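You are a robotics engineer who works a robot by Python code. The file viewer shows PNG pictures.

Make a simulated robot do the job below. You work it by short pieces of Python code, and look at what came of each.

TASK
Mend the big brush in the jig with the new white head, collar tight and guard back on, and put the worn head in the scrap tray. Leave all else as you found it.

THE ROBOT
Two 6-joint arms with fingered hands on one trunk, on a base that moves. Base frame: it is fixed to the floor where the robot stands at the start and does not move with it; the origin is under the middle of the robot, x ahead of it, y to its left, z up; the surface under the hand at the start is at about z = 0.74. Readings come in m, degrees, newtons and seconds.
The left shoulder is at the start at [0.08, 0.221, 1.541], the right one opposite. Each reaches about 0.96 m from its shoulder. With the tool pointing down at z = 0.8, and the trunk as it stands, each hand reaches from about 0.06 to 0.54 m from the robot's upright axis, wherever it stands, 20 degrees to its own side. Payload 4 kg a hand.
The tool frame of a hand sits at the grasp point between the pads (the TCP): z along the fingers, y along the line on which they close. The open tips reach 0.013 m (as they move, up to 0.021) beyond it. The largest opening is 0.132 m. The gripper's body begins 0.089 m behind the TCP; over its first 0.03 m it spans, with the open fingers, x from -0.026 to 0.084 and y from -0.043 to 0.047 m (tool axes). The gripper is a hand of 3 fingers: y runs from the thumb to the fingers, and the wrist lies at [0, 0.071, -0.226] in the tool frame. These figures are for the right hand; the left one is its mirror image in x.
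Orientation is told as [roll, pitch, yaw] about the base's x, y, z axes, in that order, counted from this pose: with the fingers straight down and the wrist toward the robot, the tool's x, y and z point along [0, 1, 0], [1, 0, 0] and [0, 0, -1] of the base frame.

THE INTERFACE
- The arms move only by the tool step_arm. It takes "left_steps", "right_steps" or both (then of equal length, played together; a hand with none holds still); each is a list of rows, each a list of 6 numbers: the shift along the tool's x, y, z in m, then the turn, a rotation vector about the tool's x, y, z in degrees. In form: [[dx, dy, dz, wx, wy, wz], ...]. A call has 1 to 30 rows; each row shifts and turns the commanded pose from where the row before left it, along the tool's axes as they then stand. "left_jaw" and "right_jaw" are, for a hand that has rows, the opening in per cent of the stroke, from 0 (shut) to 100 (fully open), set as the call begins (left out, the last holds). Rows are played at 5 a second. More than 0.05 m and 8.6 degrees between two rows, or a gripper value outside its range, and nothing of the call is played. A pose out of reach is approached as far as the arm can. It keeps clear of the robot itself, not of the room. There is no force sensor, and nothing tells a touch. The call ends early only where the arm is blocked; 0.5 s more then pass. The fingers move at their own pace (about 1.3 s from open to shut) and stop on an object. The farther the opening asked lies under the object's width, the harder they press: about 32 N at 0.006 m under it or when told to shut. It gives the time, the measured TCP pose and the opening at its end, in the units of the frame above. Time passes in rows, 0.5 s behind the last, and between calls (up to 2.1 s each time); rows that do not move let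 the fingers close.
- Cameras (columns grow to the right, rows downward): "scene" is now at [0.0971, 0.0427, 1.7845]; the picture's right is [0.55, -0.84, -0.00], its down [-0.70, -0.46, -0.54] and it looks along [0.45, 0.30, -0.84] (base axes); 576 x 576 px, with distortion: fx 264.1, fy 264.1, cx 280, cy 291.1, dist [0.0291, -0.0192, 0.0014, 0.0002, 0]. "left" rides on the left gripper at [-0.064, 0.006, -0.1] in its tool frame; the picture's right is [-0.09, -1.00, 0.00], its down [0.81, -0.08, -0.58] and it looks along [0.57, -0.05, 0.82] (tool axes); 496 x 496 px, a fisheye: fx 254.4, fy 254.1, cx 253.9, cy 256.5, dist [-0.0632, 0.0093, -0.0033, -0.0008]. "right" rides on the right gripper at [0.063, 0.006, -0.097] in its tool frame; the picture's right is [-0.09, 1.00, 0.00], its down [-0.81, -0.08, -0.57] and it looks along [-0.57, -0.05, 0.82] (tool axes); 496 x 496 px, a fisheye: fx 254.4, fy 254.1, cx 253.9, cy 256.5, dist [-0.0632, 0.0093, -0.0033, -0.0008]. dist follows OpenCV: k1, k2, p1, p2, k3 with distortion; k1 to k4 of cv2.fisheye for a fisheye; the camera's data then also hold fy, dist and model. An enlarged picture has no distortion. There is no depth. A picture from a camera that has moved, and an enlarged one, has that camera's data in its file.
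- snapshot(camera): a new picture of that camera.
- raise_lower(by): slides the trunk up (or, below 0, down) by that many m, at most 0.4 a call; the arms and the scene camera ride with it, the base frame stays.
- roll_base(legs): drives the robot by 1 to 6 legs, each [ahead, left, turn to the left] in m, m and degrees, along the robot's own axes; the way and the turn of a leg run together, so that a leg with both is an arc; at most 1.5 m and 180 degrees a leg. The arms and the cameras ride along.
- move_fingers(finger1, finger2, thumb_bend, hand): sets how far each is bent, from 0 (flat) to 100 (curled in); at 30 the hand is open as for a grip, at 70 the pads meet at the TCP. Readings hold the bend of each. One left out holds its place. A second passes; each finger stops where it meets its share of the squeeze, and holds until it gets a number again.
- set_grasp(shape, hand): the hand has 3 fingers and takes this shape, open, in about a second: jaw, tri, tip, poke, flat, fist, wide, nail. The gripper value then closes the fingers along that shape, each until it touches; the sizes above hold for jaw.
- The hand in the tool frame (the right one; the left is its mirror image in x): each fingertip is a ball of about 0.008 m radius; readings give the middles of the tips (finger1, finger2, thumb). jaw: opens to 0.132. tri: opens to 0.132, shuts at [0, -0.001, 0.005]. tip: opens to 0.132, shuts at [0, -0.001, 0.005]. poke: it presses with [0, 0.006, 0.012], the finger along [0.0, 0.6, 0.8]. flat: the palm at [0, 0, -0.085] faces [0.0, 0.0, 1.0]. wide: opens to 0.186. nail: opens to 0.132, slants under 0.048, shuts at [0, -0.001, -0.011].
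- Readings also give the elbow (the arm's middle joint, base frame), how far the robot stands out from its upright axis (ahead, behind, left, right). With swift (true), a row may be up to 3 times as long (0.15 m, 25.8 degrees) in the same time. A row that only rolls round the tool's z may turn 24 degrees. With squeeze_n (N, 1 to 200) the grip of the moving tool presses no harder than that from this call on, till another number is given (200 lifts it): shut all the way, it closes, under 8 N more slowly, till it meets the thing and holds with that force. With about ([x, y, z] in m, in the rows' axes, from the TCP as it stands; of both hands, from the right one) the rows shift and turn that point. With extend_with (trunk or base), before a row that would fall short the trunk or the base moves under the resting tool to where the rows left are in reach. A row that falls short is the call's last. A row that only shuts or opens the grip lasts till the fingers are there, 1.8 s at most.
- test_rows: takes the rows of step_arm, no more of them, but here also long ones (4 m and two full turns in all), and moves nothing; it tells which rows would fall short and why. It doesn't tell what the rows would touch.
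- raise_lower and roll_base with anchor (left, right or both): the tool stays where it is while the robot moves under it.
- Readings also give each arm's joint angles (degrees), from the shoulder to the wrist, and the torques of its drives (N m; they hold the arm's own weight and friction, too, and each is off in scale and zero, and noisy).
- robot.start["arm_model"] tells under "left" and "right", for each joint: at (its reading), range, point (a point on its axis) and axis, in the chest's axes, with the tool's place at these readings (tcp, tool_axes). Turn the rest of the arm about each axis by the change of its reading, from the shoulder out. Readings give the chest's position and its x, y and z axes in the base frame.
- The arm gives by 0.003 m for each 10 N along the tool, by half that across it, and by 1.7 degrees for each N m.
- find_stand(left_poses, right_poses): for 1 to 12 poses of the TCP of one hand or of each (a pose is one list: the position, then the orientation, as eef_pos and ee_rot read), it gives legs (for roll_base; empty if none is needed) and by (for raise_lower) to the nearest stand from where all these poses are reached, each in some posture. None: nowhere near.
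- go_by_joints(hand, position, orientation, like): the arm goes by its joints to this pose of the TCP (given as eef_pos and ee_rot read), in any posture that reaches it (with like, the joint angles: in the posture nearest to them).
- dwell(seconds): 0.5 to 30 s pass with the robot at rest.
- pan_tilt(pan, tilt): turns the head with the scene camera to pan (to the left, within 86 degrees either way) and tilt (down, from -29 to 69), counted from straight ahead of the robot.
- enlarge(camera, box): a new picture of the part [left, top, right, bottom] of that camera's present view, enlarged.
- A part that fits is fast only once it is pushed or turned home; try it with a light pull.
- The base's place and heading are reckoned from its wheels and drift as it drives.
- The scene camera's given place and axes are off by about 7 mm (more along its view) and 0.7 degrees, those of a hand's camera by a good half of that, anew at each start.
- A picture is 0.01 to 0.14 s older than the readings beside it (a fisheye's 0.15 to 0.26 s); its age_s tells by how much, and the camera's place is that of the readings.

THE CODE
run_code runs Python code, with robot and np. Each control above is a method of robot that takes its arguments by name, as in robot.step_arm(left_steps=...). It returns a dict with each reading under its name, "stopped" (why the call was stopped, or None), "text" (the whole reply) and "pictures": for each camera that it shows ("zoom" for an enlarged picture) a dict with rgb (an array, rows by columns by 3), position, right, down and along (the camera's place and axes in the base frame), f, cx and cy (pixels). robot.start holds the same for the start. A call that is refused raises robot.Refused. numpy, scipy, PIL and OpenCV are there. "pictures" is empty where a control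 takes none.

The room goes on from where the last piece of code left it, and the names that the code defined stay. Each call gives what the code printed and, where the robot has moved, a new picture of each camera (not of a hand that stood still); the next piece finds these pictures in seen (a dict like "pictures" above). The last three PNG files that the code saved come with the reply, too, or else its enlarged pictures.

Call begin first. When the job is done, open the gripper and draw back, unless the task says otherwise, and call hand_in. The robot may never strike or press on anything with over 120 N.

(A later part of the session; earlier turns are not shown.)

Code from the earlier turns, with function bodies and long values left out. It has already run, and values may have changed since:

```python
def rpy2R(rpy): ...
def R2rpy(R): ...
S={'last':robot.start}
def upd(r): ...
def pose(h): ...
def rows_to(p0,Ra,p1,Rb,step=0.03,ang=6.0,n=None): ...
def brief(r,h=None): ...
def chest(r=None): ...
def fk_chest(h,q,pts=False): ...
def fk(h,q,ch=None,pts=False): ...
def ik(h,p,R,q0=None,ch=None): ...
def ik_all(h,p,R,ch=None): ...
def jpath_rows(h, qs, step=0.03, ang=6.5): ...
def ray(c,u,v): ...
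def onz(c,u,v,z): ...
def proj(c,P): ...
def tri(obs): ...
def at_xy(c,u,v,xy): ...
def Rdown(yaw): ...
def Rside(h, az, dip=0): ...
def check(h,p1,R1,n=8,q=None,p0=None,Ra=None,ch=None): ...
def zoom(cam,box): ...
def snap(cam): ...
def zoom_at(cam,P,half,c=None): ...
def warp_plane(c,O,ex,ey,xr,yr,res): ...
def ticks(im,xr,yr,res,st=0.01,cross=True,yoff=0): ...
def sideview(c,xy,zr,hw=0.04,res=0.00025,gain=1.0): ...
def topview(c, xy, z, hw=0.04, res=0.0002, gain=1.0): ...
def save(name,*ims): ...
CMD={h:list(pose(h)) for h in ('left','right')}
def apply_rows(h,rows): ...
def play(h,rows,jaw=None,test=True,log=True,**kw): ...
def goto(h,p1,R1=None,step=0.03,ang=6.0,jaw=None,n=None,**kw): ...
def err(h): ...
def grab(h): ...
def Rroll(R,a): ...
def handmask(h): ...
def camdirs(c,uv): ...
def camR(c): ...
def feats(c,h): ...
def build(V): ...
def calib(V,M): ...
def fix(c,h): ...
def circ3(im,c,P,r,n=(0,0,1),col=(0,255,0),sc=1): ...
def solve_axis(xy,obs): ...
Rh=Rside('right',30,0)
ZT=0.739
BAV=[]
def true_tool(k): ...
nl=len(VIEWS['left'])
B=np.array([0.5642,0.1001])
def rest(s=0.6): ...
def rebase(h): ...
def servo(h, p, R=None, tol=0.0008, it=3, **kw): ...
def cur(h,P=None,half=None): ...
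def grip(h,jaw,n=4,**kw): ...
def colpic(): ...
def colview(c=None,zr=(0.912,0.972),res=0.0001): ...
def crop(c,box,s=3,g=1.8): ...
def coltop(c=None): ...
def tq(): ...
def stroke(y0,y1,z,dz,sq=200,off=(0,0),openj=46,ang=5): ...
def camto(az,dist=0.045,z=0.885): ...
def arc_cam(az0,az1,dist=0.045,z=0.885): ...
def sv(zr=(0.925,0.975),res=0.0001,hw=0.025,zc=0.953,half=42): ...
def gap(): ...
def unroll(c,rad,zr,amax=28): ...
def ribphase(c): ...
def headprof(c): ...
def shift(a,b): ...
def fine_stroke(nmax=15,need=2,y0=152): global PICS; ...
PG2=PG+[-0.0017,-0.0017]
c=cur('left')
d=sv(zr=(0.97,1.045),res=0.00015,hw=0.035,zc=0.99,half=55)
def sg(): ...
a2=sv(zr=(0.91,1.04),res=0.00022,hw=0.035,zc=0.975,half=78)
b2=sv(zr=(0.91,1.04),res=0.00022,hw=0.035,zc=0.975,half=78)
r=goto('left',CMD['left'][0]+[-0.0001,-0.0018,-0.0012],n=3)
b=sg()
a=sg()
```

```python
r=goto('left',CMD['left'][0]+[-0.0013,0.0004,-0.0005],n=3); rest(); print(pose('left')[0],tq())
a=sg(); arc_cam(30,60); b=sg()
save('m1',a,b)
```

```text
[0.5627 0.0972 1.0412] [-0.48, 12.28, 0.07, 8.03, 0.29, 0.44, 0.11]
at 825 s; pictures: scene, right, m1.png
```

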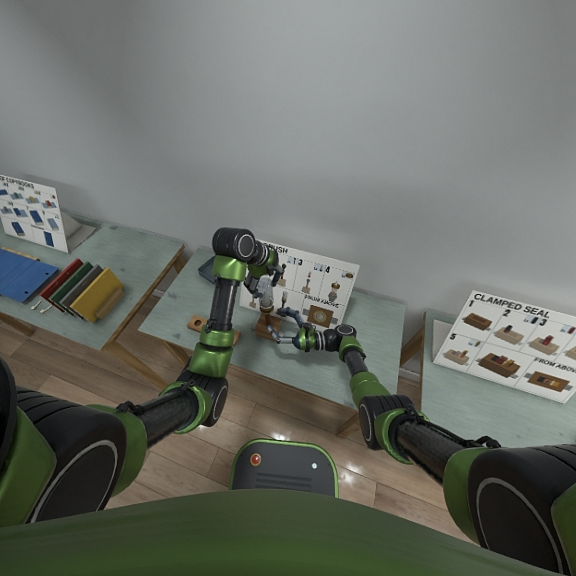

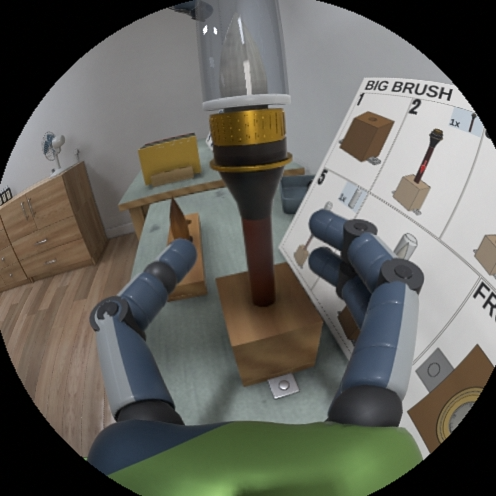

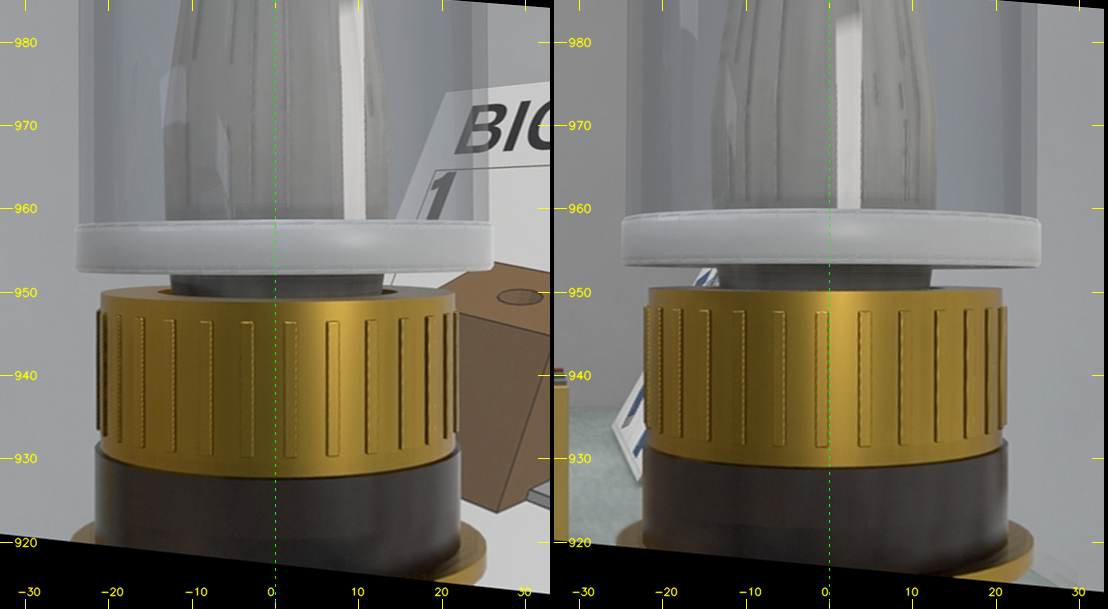

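```python
r=goto('left',CMD['left'][0]+[-0.0004,0.0007,0],n=2); rest(); ims=[]
for dz in (0.006,0.008):
    r=goto('left',CMD['left'][0]+[0,0,-dz],n=6); rest(); print(pose('left')[0],tq()); ims.append(sg())
save('m1',*ims)
```

```text
[0.5627 0.0986 1.0367] [-0.42, 11.93, 0.1, 7.97, 0.29, 0.4, 0.1]
[0.5618 0.0978 1.0277] [-0.5, 12.15, 0.01, 8.18, 0.29, 0.4, 0.1]
at 831 s; pictures: scene, left, m1.png
```

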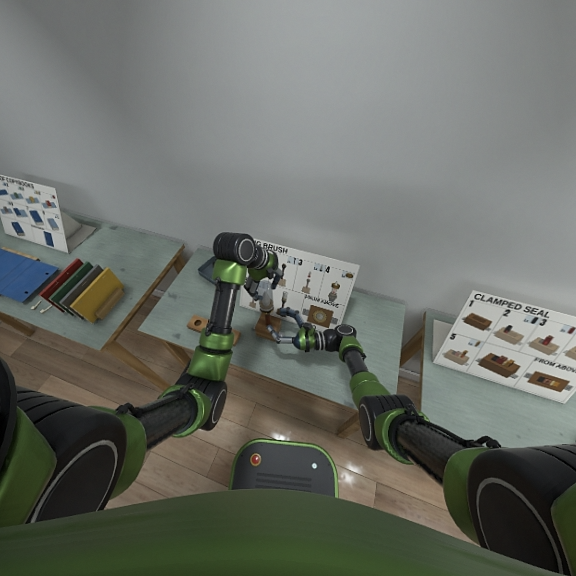

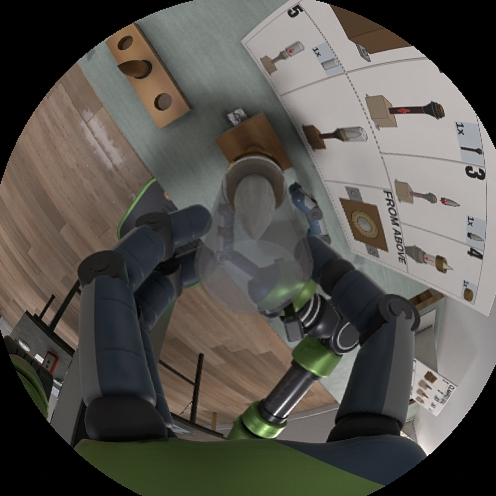

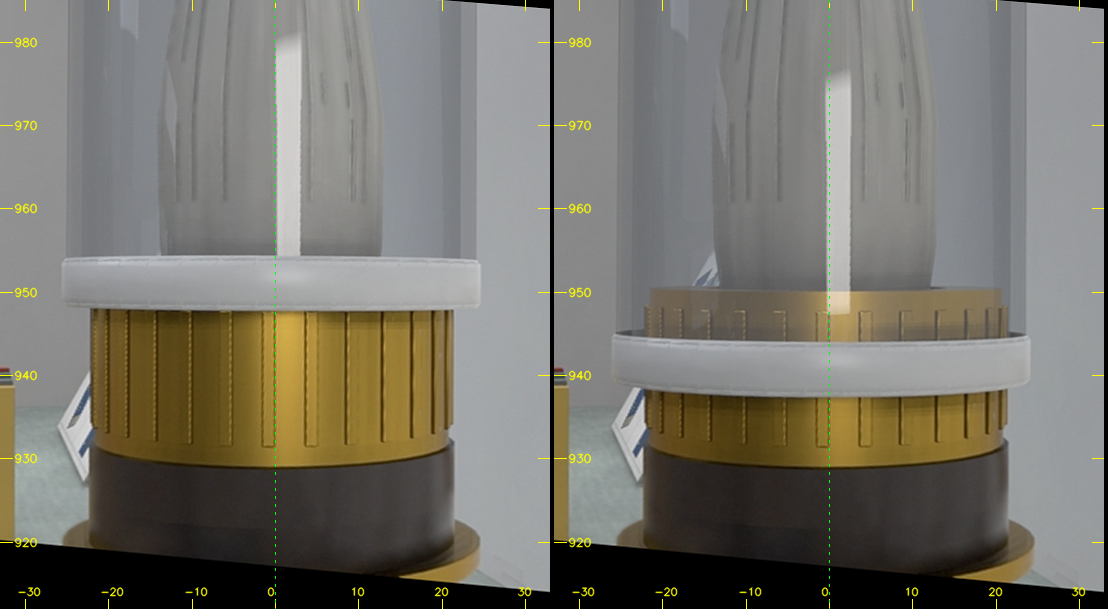

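```python
r=goto('left',CMD['left'][0]+[0.0005,-0.0002,-0.004],n=3); ims=[]
def sg2(): return sv(zr=(0.902,0.965),res=0.00012,hw=0.033,zc=0.932,half=48)
for dz in (0.007,0.006):
    r=goto('left',CMD['left'][0]+[0,0,-dz],n=6); rest(); print(pose('left')[0],tq()); ims.append(sg2())
save('m1',*ims)
```

```text
[0.5627 0.0978 1.0179] [-0.47, 12.15, 0.15, 8.16, 0.32, 0.42, 0.1]
[0.5631 0.0973 1.0113] [-0.51, 12.4, 0.19, 8.08, 0.36, 0.41, 0.13]
at 836 s; pictures: scene, left, m1.png
```

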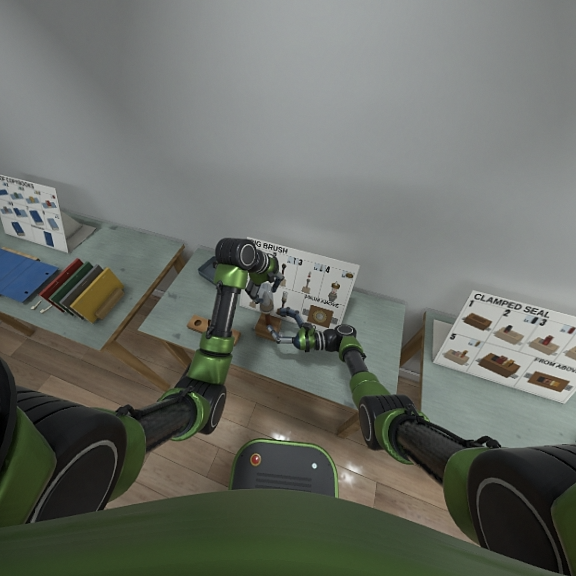

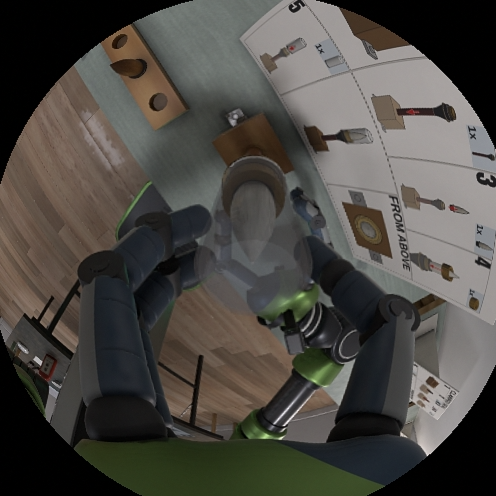

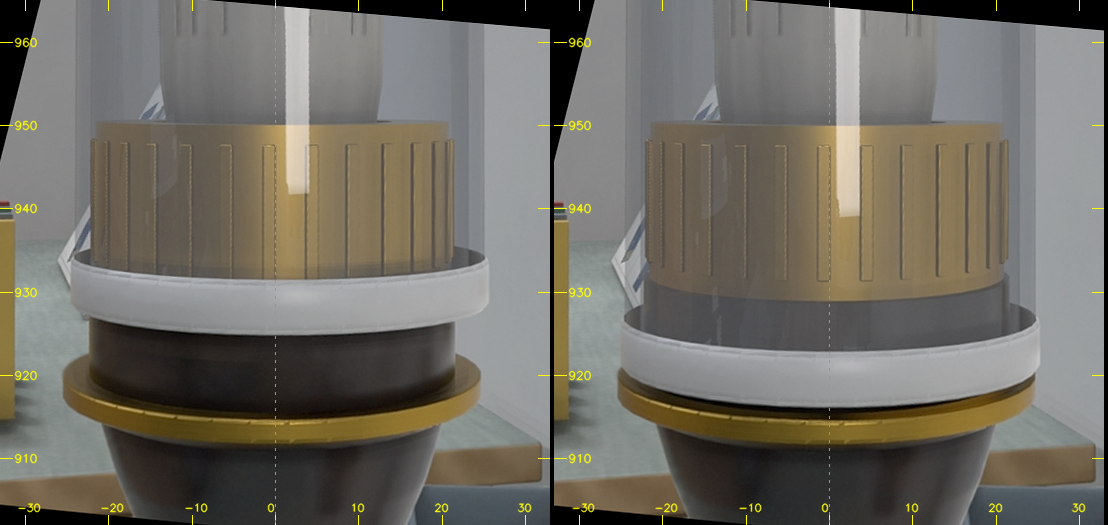

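```python
ims=[]
r=goto('left',CMD['left'][0]+[-0.0003,0.0002,-0.0025],n=4); rest(); print(pose('left')[0],tq()); ims.append(sg2())
r=goto('left',CMD['left'][0]+[0,0,-0.004],n=5); rest(); print(pose('left')[0],tq(),S['last']['left_fingertips']); ims.append(sg2())
r=goto('left',CMD['left'][0]+[0,0,0.003],n=3); rest(); print(pose('left')[0],tq())
r=grip('left',39,n=4); r=grip('left',58,n=3); ims.append(sg2())
save('m1',*ims)
```

```text
[0.5609 0.0984 1.0102] [-0.29, 11.46, 0.19, 7.48, 0.2, 0.38, 0.07]
[0.5624 0.0957 1.0089] [-0.29, 9.21, 0.05, 5.39, 0.08, 0.27, 0.07] [[-0.011, 0.0293, 0.0047], [0.012, 0.0256, 0.0044], [-0.0002, -0.0282, 0.0032]]
[0.5624 0.0964 1.0095] [-0.48, 11.61, 0.05, 7.19, 0.14, 0.36, 0.09]
at 845 s; pictures: scene, left, m1.png
```

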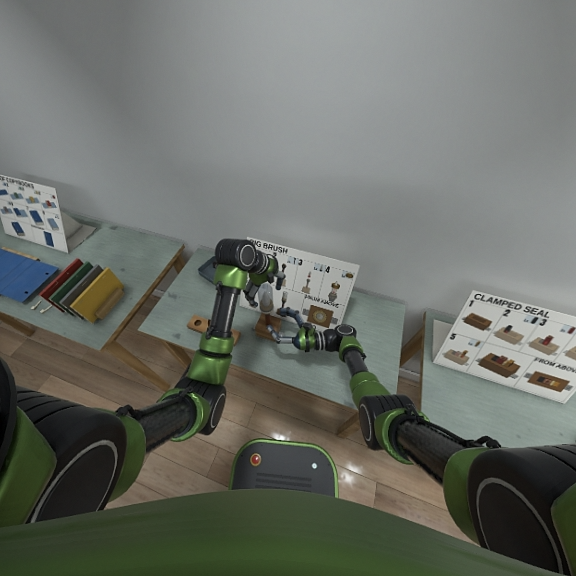

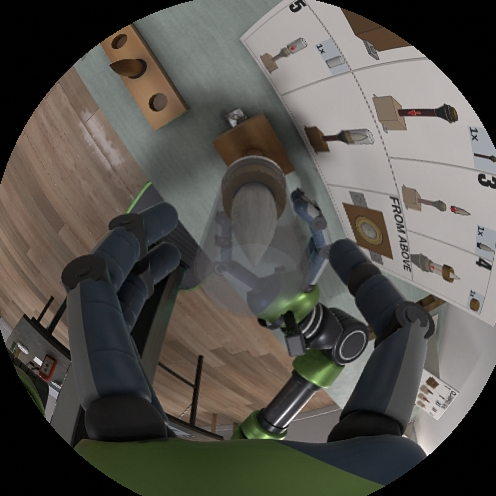

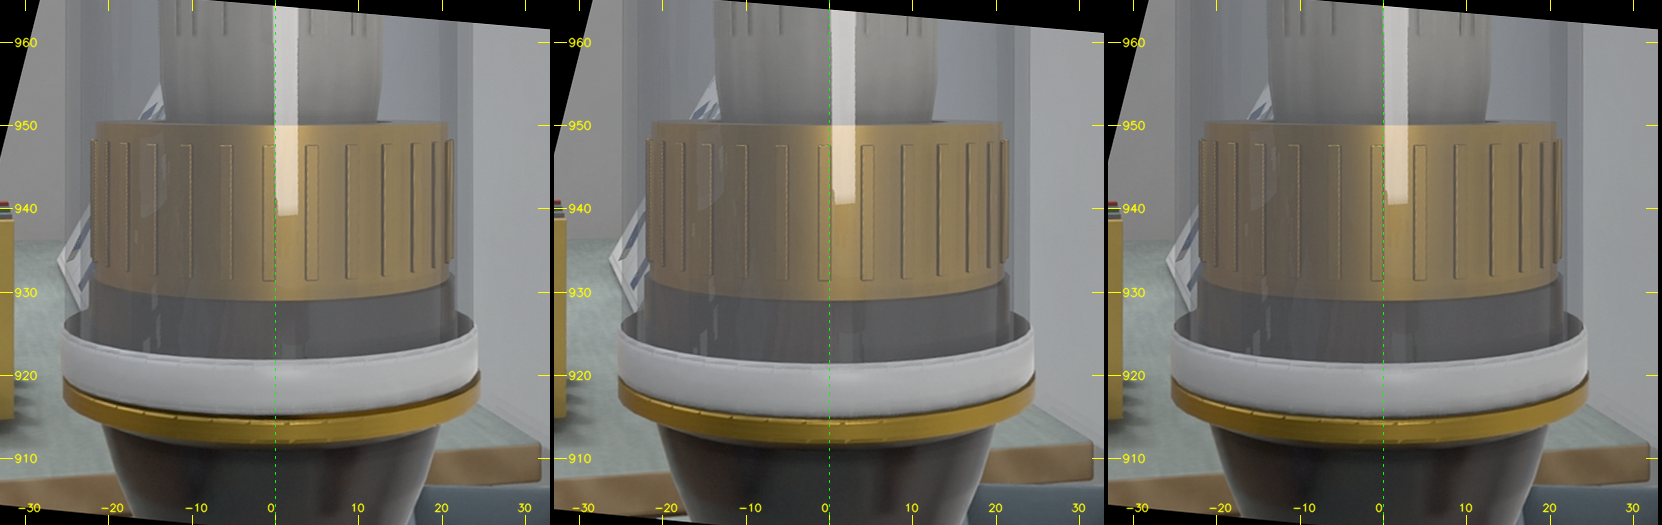

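```python
r=servo('left',np.r_[B+[0.0,-0.0005],1.011],Rdown(130),it=2); print('free',pose('left')[0],tq())
ims=[sg2()]
r=grip('left',39,n=4); r=grip('left',0,n=8,squeeze_n=7); print('7N',pose('left')[0],tq())
r=grip('left',0,n=4,squeeze_n=18); print('18N',pose('left')[0],tq()); ims.append(sg2())
r=goto('left',CMD['left'][0]+[0,0,0.0006],n=2); rest(); print('pull',pose('left')[0],tq()); ims.append(sg2())
save('m1',*ims)
```

```text
free [0.5646 0.0997 1.0113] [-0.34, 11.99, 0.12, 7.9, 0.28, 0.42, 0.12]
7N [0.5646 0.0996 1.011 ] [-0.35, 12.37, 0.23, 8.38, 0.29, 0.47, 0.12]
18N [0.5648 0.0994 1.0107] [-0.27, 12.61, -0.07, 8.6, 0.28, 0.57, 0.1]
pull [0.5659 0.1006 1.0141] [-0.23, 12.46, -0.06, 7.87, 0.28, 0.47, 0.11]
at 856 s; pictures: scene, left, m1.png
```

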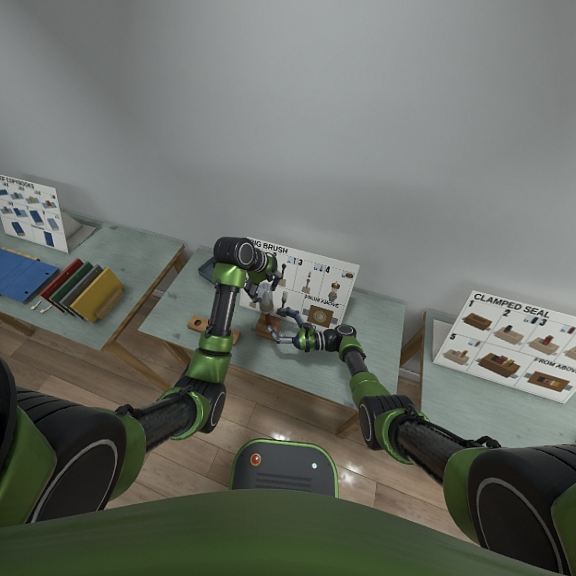

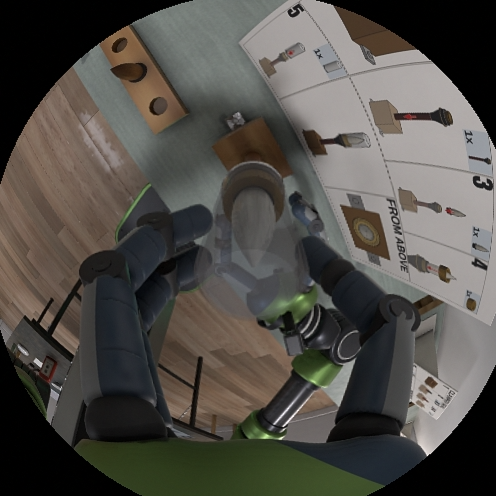

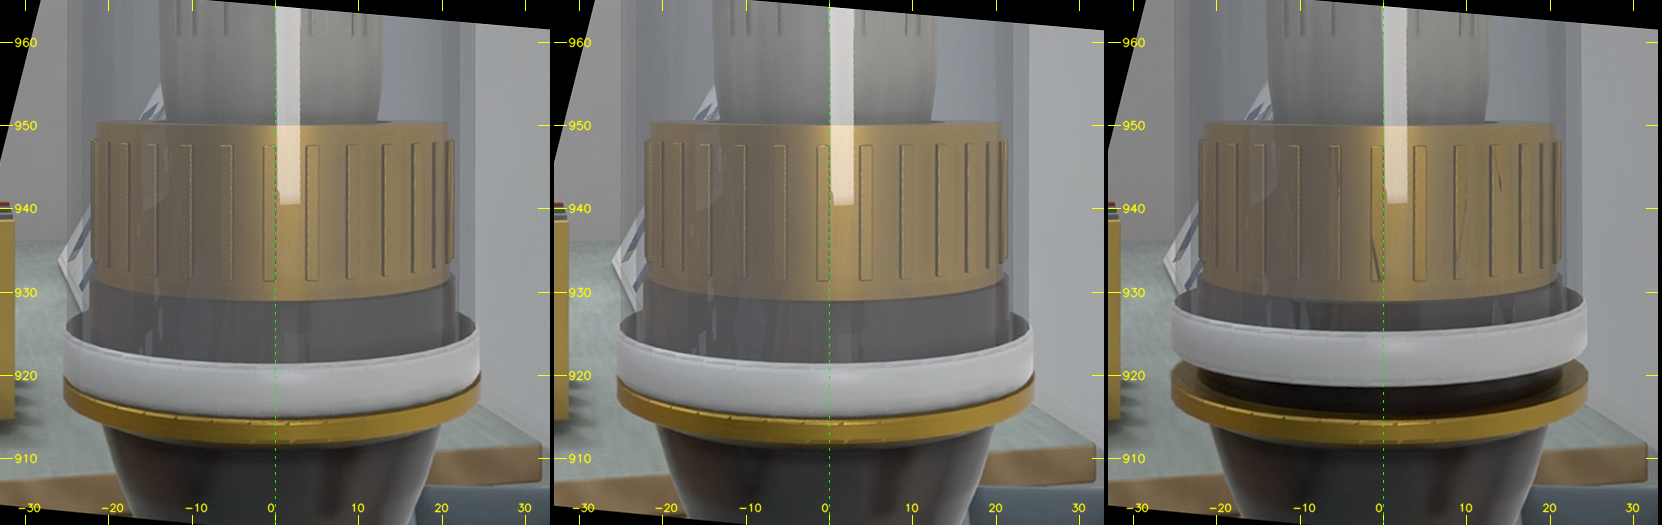

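```python
ims=[]
r=goto('left',CMD['left'][0]+[-0.0005,-0.0003,-0.004],n=5); rest(); print(pose('left')[0],tq()); ims.append(sg2())
r=goto('left',CMD['left'][0]+[0,0,-0.0045],n=5); rest(); print(pose('left')[0],tq()); ims.append(sg2())
r=goto('left',CMD['left'][0]+[0,0,0.002],n=3); rest(); print(pose('left')[0],tq())
r=grip('left',39,n=4); r=grip('left',60,n=3); ims.append(sg2())
save('m1',*ims)
```

```text
[0.5664 0.0984 1.0105] [-0.37, 10.91, -0.04, 6.75, 0.14, 0.35, 0.09]
[0.5669 0.0991 1.009 ] [-0.21, 8.31, 0.04, 4.64, -0.13, 0.15, 0.05]
[0.5667 0.0989 1.0091] [-0.87, 8.11, 0.15, 5.7, 0.05, 0.15, 0.12]
at 866 s; pictures: scene, left, m1.png
```

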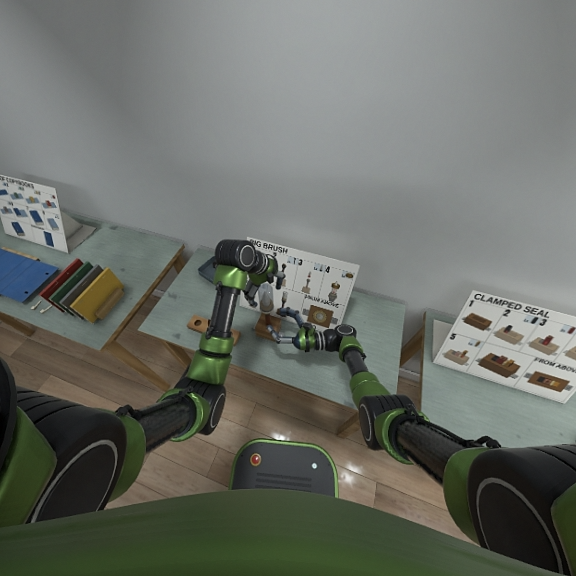

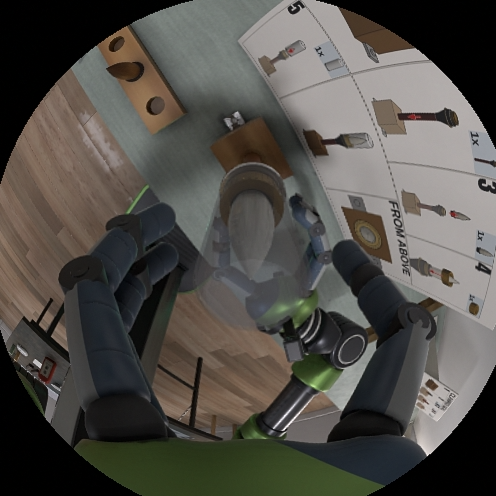

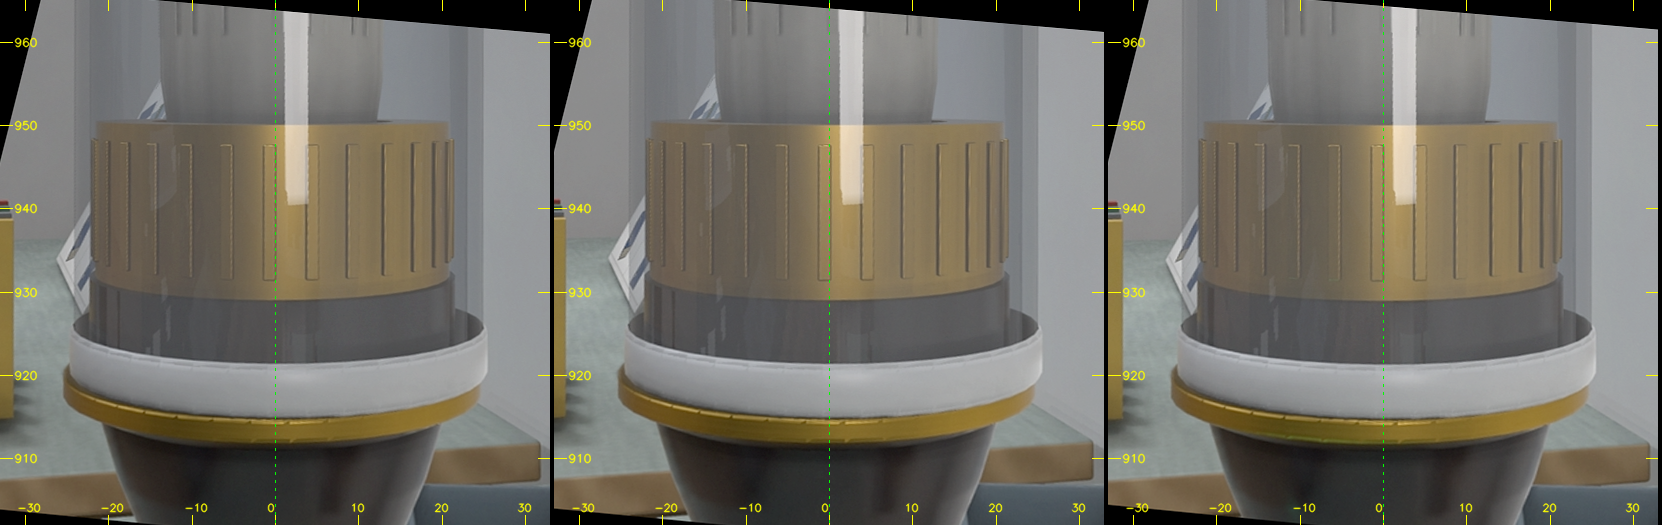

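```python
arc_cam(60,30); ims=[sg2()]
r=servo('left',np.r_[B+[0.0012,-0.0006],1.011],Rdown(130),it=2); print('free',pose('left')[0],tq())
r=grip('left',39,n=4); print('open',pose('left')[0],tq())
r=grip('left',0,n=8,squeeze_n=7); print('7N',pose('left')[0],tq()); ims.append(sg2())
r=grip('left',0,n=4,squeeze_n=12); print('12N',pose('left')[0],tq()); ims.append(sg2())
save('m1',*ims)
```

```text
free [0.5655 0.0992 1.0106] [-0.13, 12.35, 0.15, 8.14, 0.31, 0.38, 0.13]
open [0.5655 0.0993 1.0109] [-0.34, 12.0, 0.17, 8.12, 0.29, 0.41, 0.12]
7N [0.5657 0.0991 1.0107] [-0.24, 12.3, 0.15, 8.23, 0.23, 0.38, 0.13]
12N [0.5656 0.0991 1.0106] [-0.07, 12.29, 0.16, 8.29, 0.21, 0.41, 0.09]
at 877 s; pictures: scene, right, left, m1.png
```

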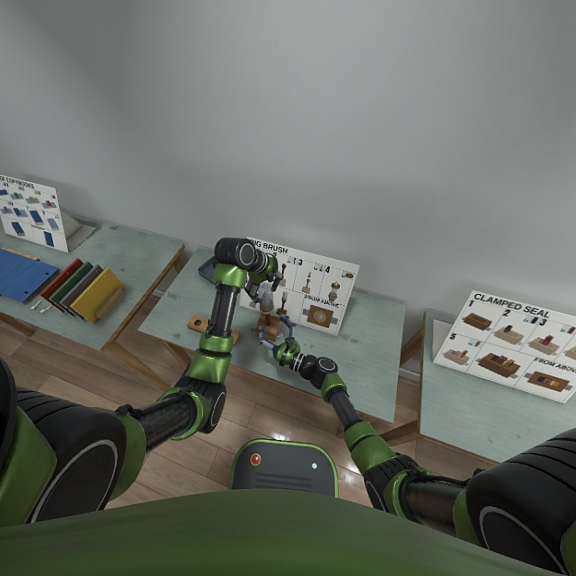

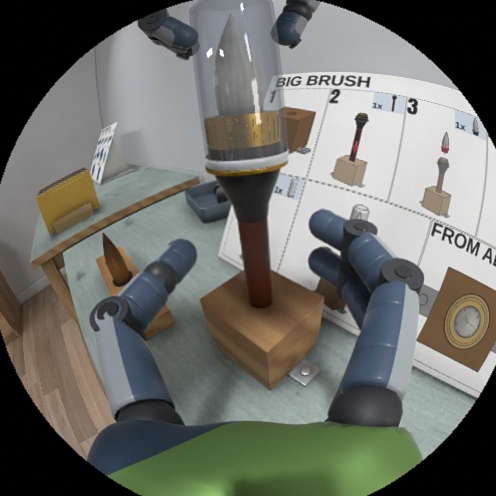

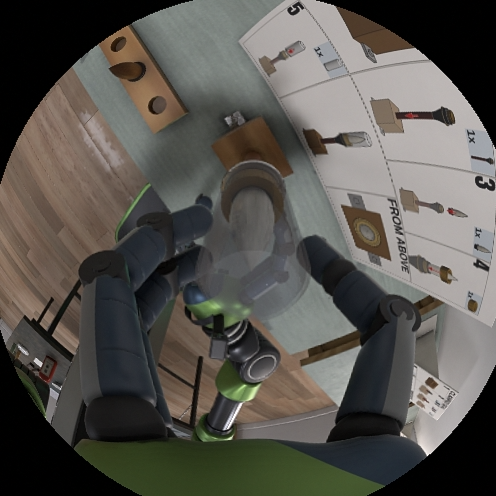

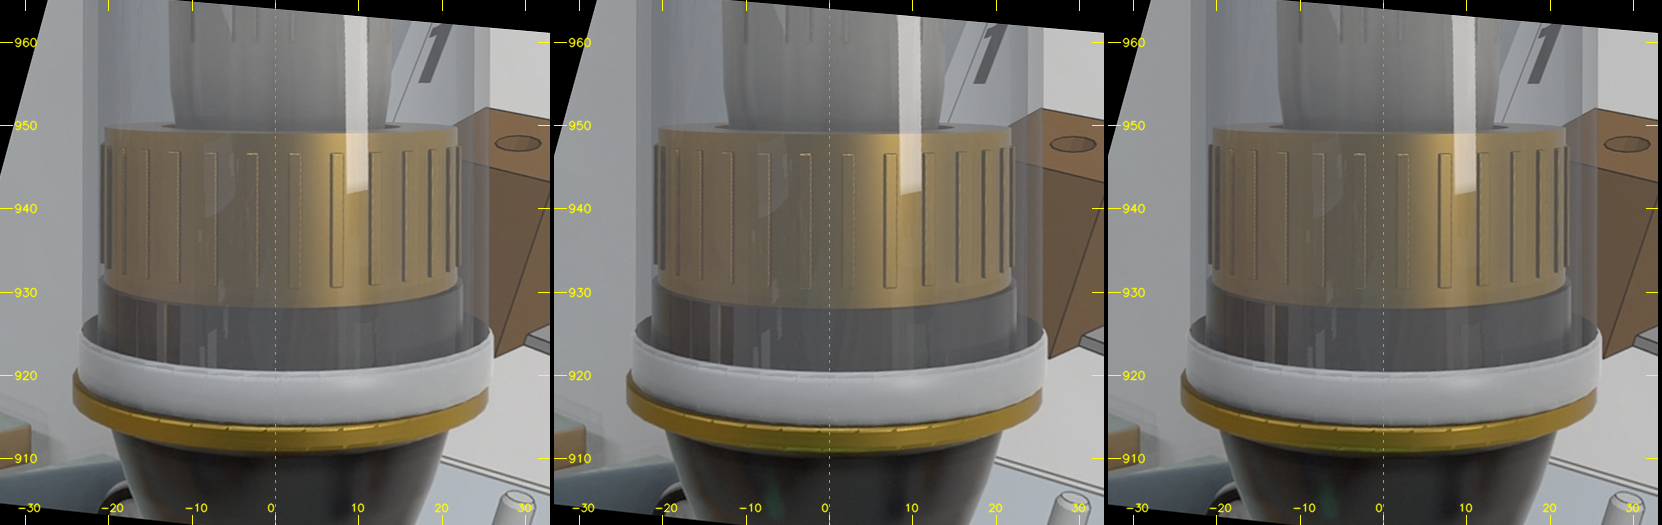

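```python
ims=[]
r=grip('left',0,n=4,squeeze_n=20); print('20N',pose('left')[0],tq()); ims.append(sg2())
r=grip('left',39,n=4); print('open',pose('left')[0],tq()); r=grip('left',62,n=3); print('open',pose('left')[0],tq()); ims.append(sg2())
save('m1',*ims)
```

```text
20N [0.5658 0.0989 1.0104] [0.17, 12.23, 0.08, 8.5, 0.14, 0.31, 0.15]
open [0.5656 0.0992 1.0109] [-0.46, 12.19, 0.21, 8.0, 0.31, 0.42, 0.11]
open [0.5656 0.0992 1.0109] [-0.32, 12.09, 0.25, 8.26, 0.25, 0.41, 0.13]
at 883 s; pictures: scene, left, m1.png
```

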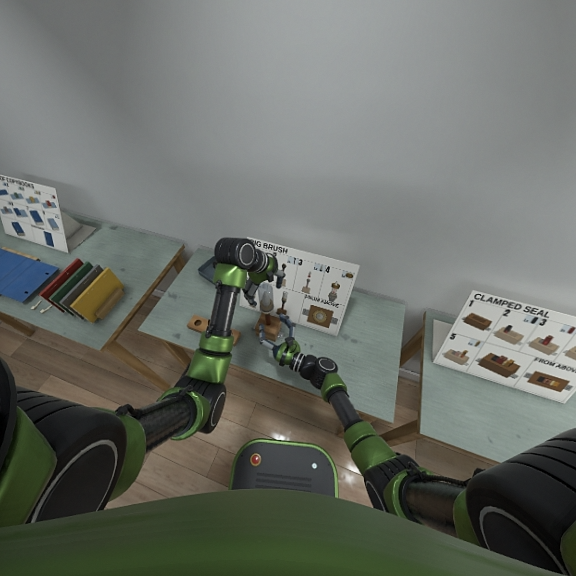

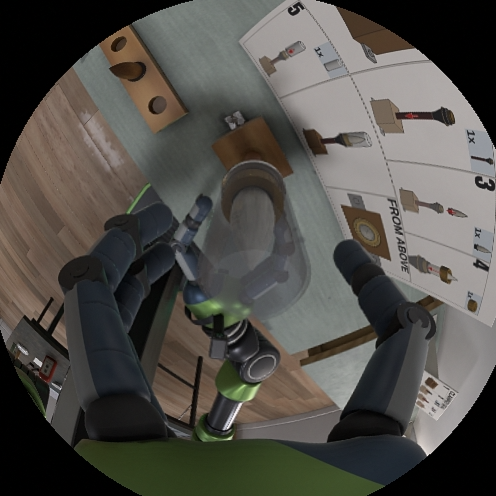

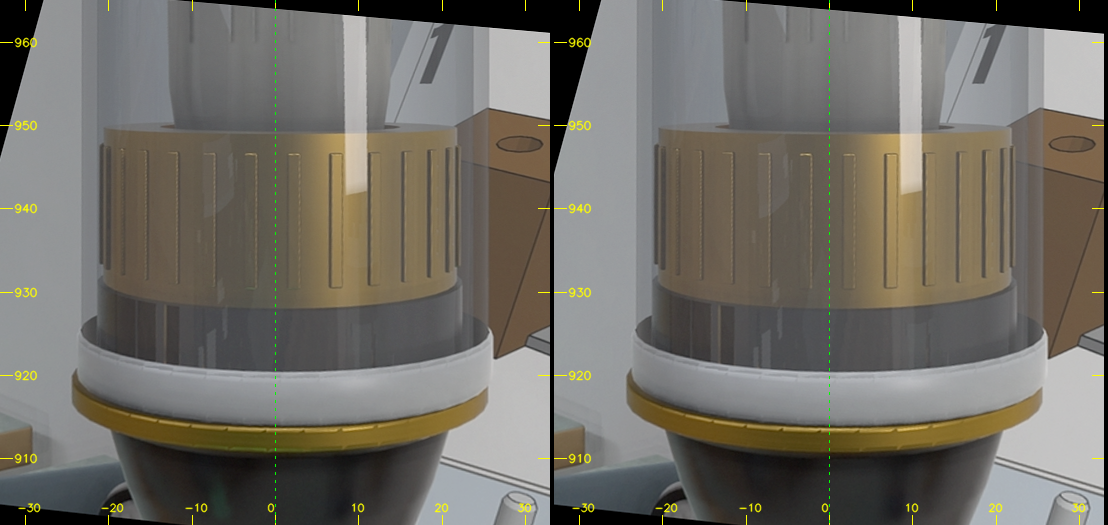

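```python
rebase('left'); r=goto('left',CMD['left'][0]+[0,0,0.075],step=0.012)
r=goto('left',[0.53,0.27,1.07],Rdown(140),step=0.03)
rebase('right'); r=goto('right',np.r_[B,0.93]-0.17*Rh[:,2],Rh,step=0.02)
r=goto('left',[0.57,0.32,1.02],rpy2R([-10,10,140]),step=0.03); rest()
lf=cur('left')
im=warp_plane(lf,[0,0,ZT+0.003],[0,-1,0],[1,0,0],(-0.55,0.0),(0.42,0.95),0.0008)
im0=warp_plane(BAV[5],[0,0,ZT+0.003],[0,-1,0],[1,0,0],(-0.55,0.0),(0.42,0.95),0.0008)
save('m1',ticks(im0,(-0.55,0.0),(0.42,0.95),0.0008,st=0.05,cross=False),ticks(im,(-0.55,0.0),(0.42,0.95),0.0008,st=0.05,cross=False))
r=goto('left',[0.43,0.36,1.02],Rdown(145),step=0.03,jaw=100)
r=grip('right',100); rest(2.0); brief(S['last'])
f1=cur('right',np.r_[B,0.92],110); f2=zoom('scene',[175,230,315,370])
save('m2',f1['rgb'],f2['rgb'],sideview(f1,B,(0.79,1.04),res=0.0004,gain=1.3)[0],sideview(BAV[nl],B,(0.79,1.04),res=0.0004,gain=1.3)[0])
```

```text
left pos [0.4315, 0.3596, 1.0198] rot [0.0, 0.1, 145.0] w 0.1317 j [31.4, 1.6, 0.0, 126.0, 37.7, -105.2, 131.2] tq [-0.24, 7.58, -0.08, 7.67, 0.37, 0.28, 0.09]
right pos [0.4172, 0.016, 0.9295] rot [89.9, 0.4, -60.3] w 0.1307 j [-19.6, -24.5, 0.0, 94.4, 106.2, -53.0, -25.4] tq [-0.49, 4.02, -0.13, 7.93, 0.64, -0.52, -0.05]
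t 895.7 stopped None
at 896 s; pictures: scene, right, left, m1.png, m2.png
```

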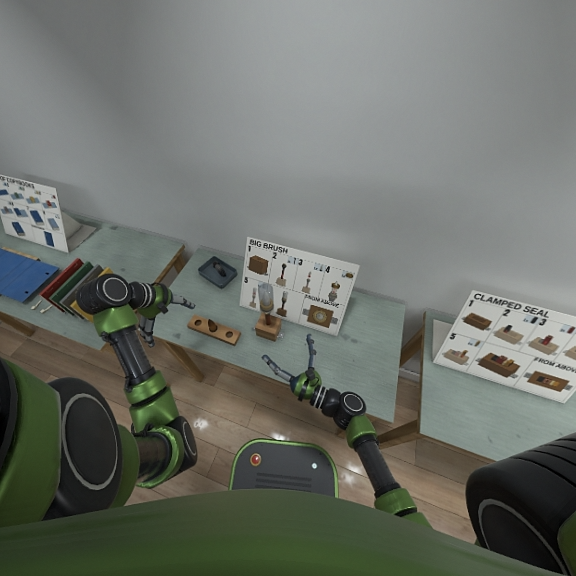

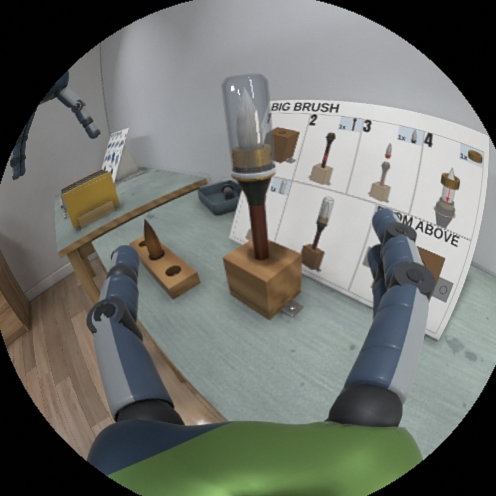

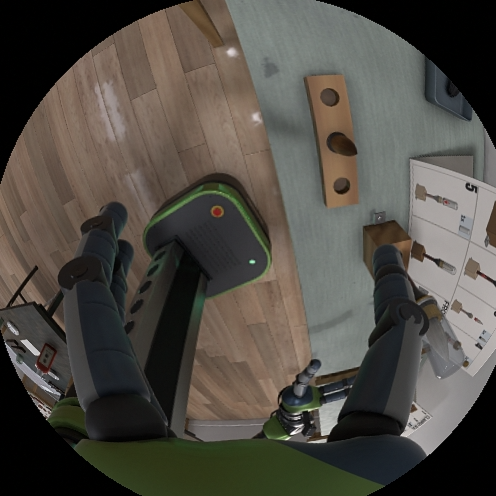

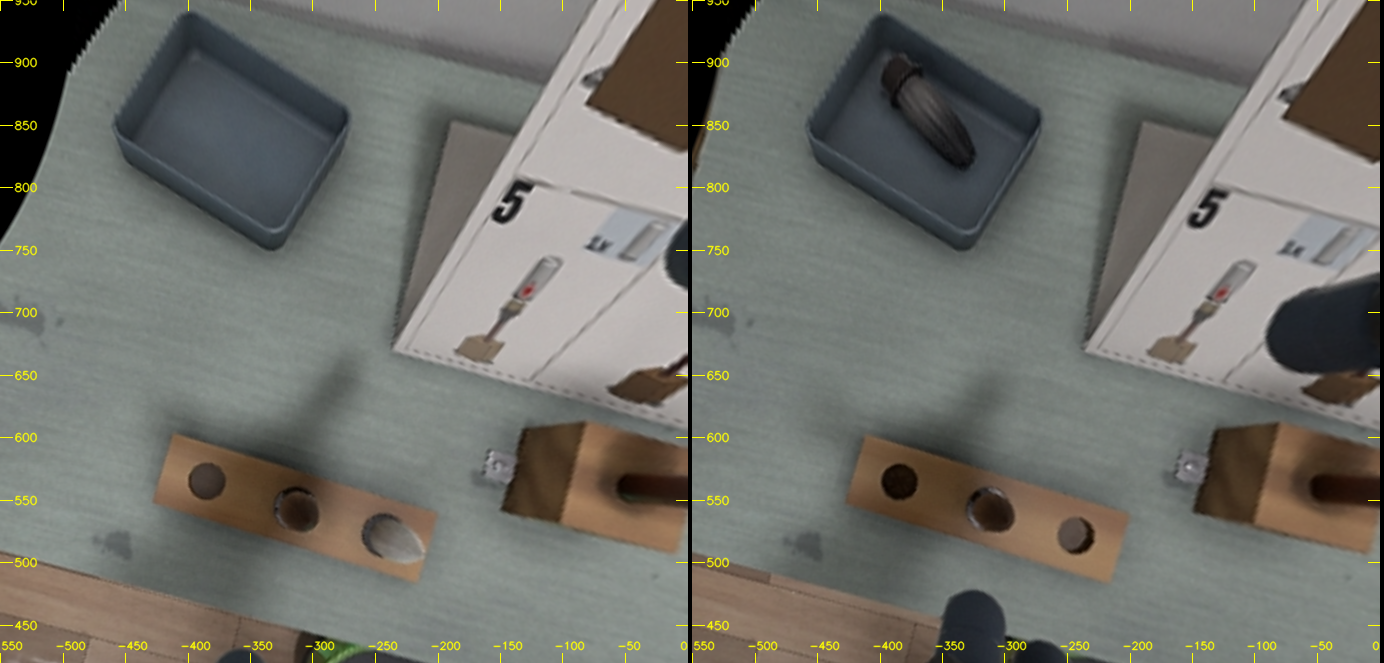

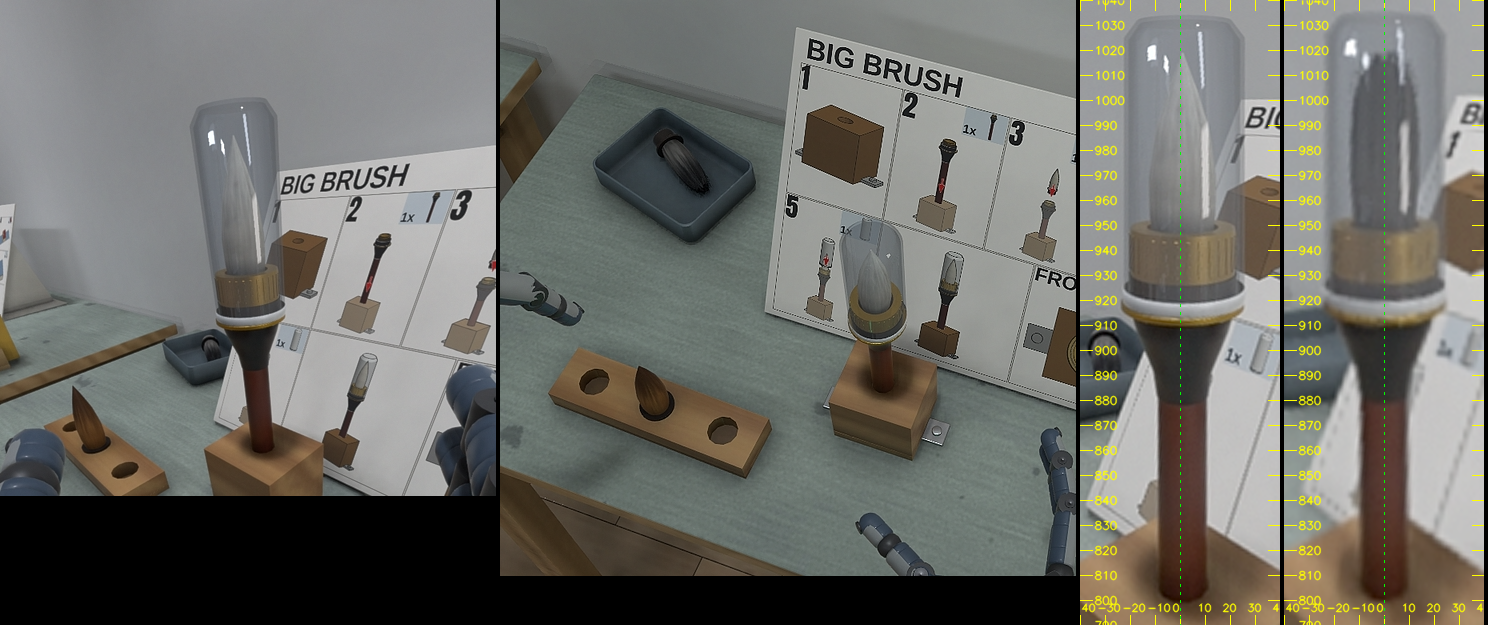

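Request:
hand_in()

```text
Handed in.
```

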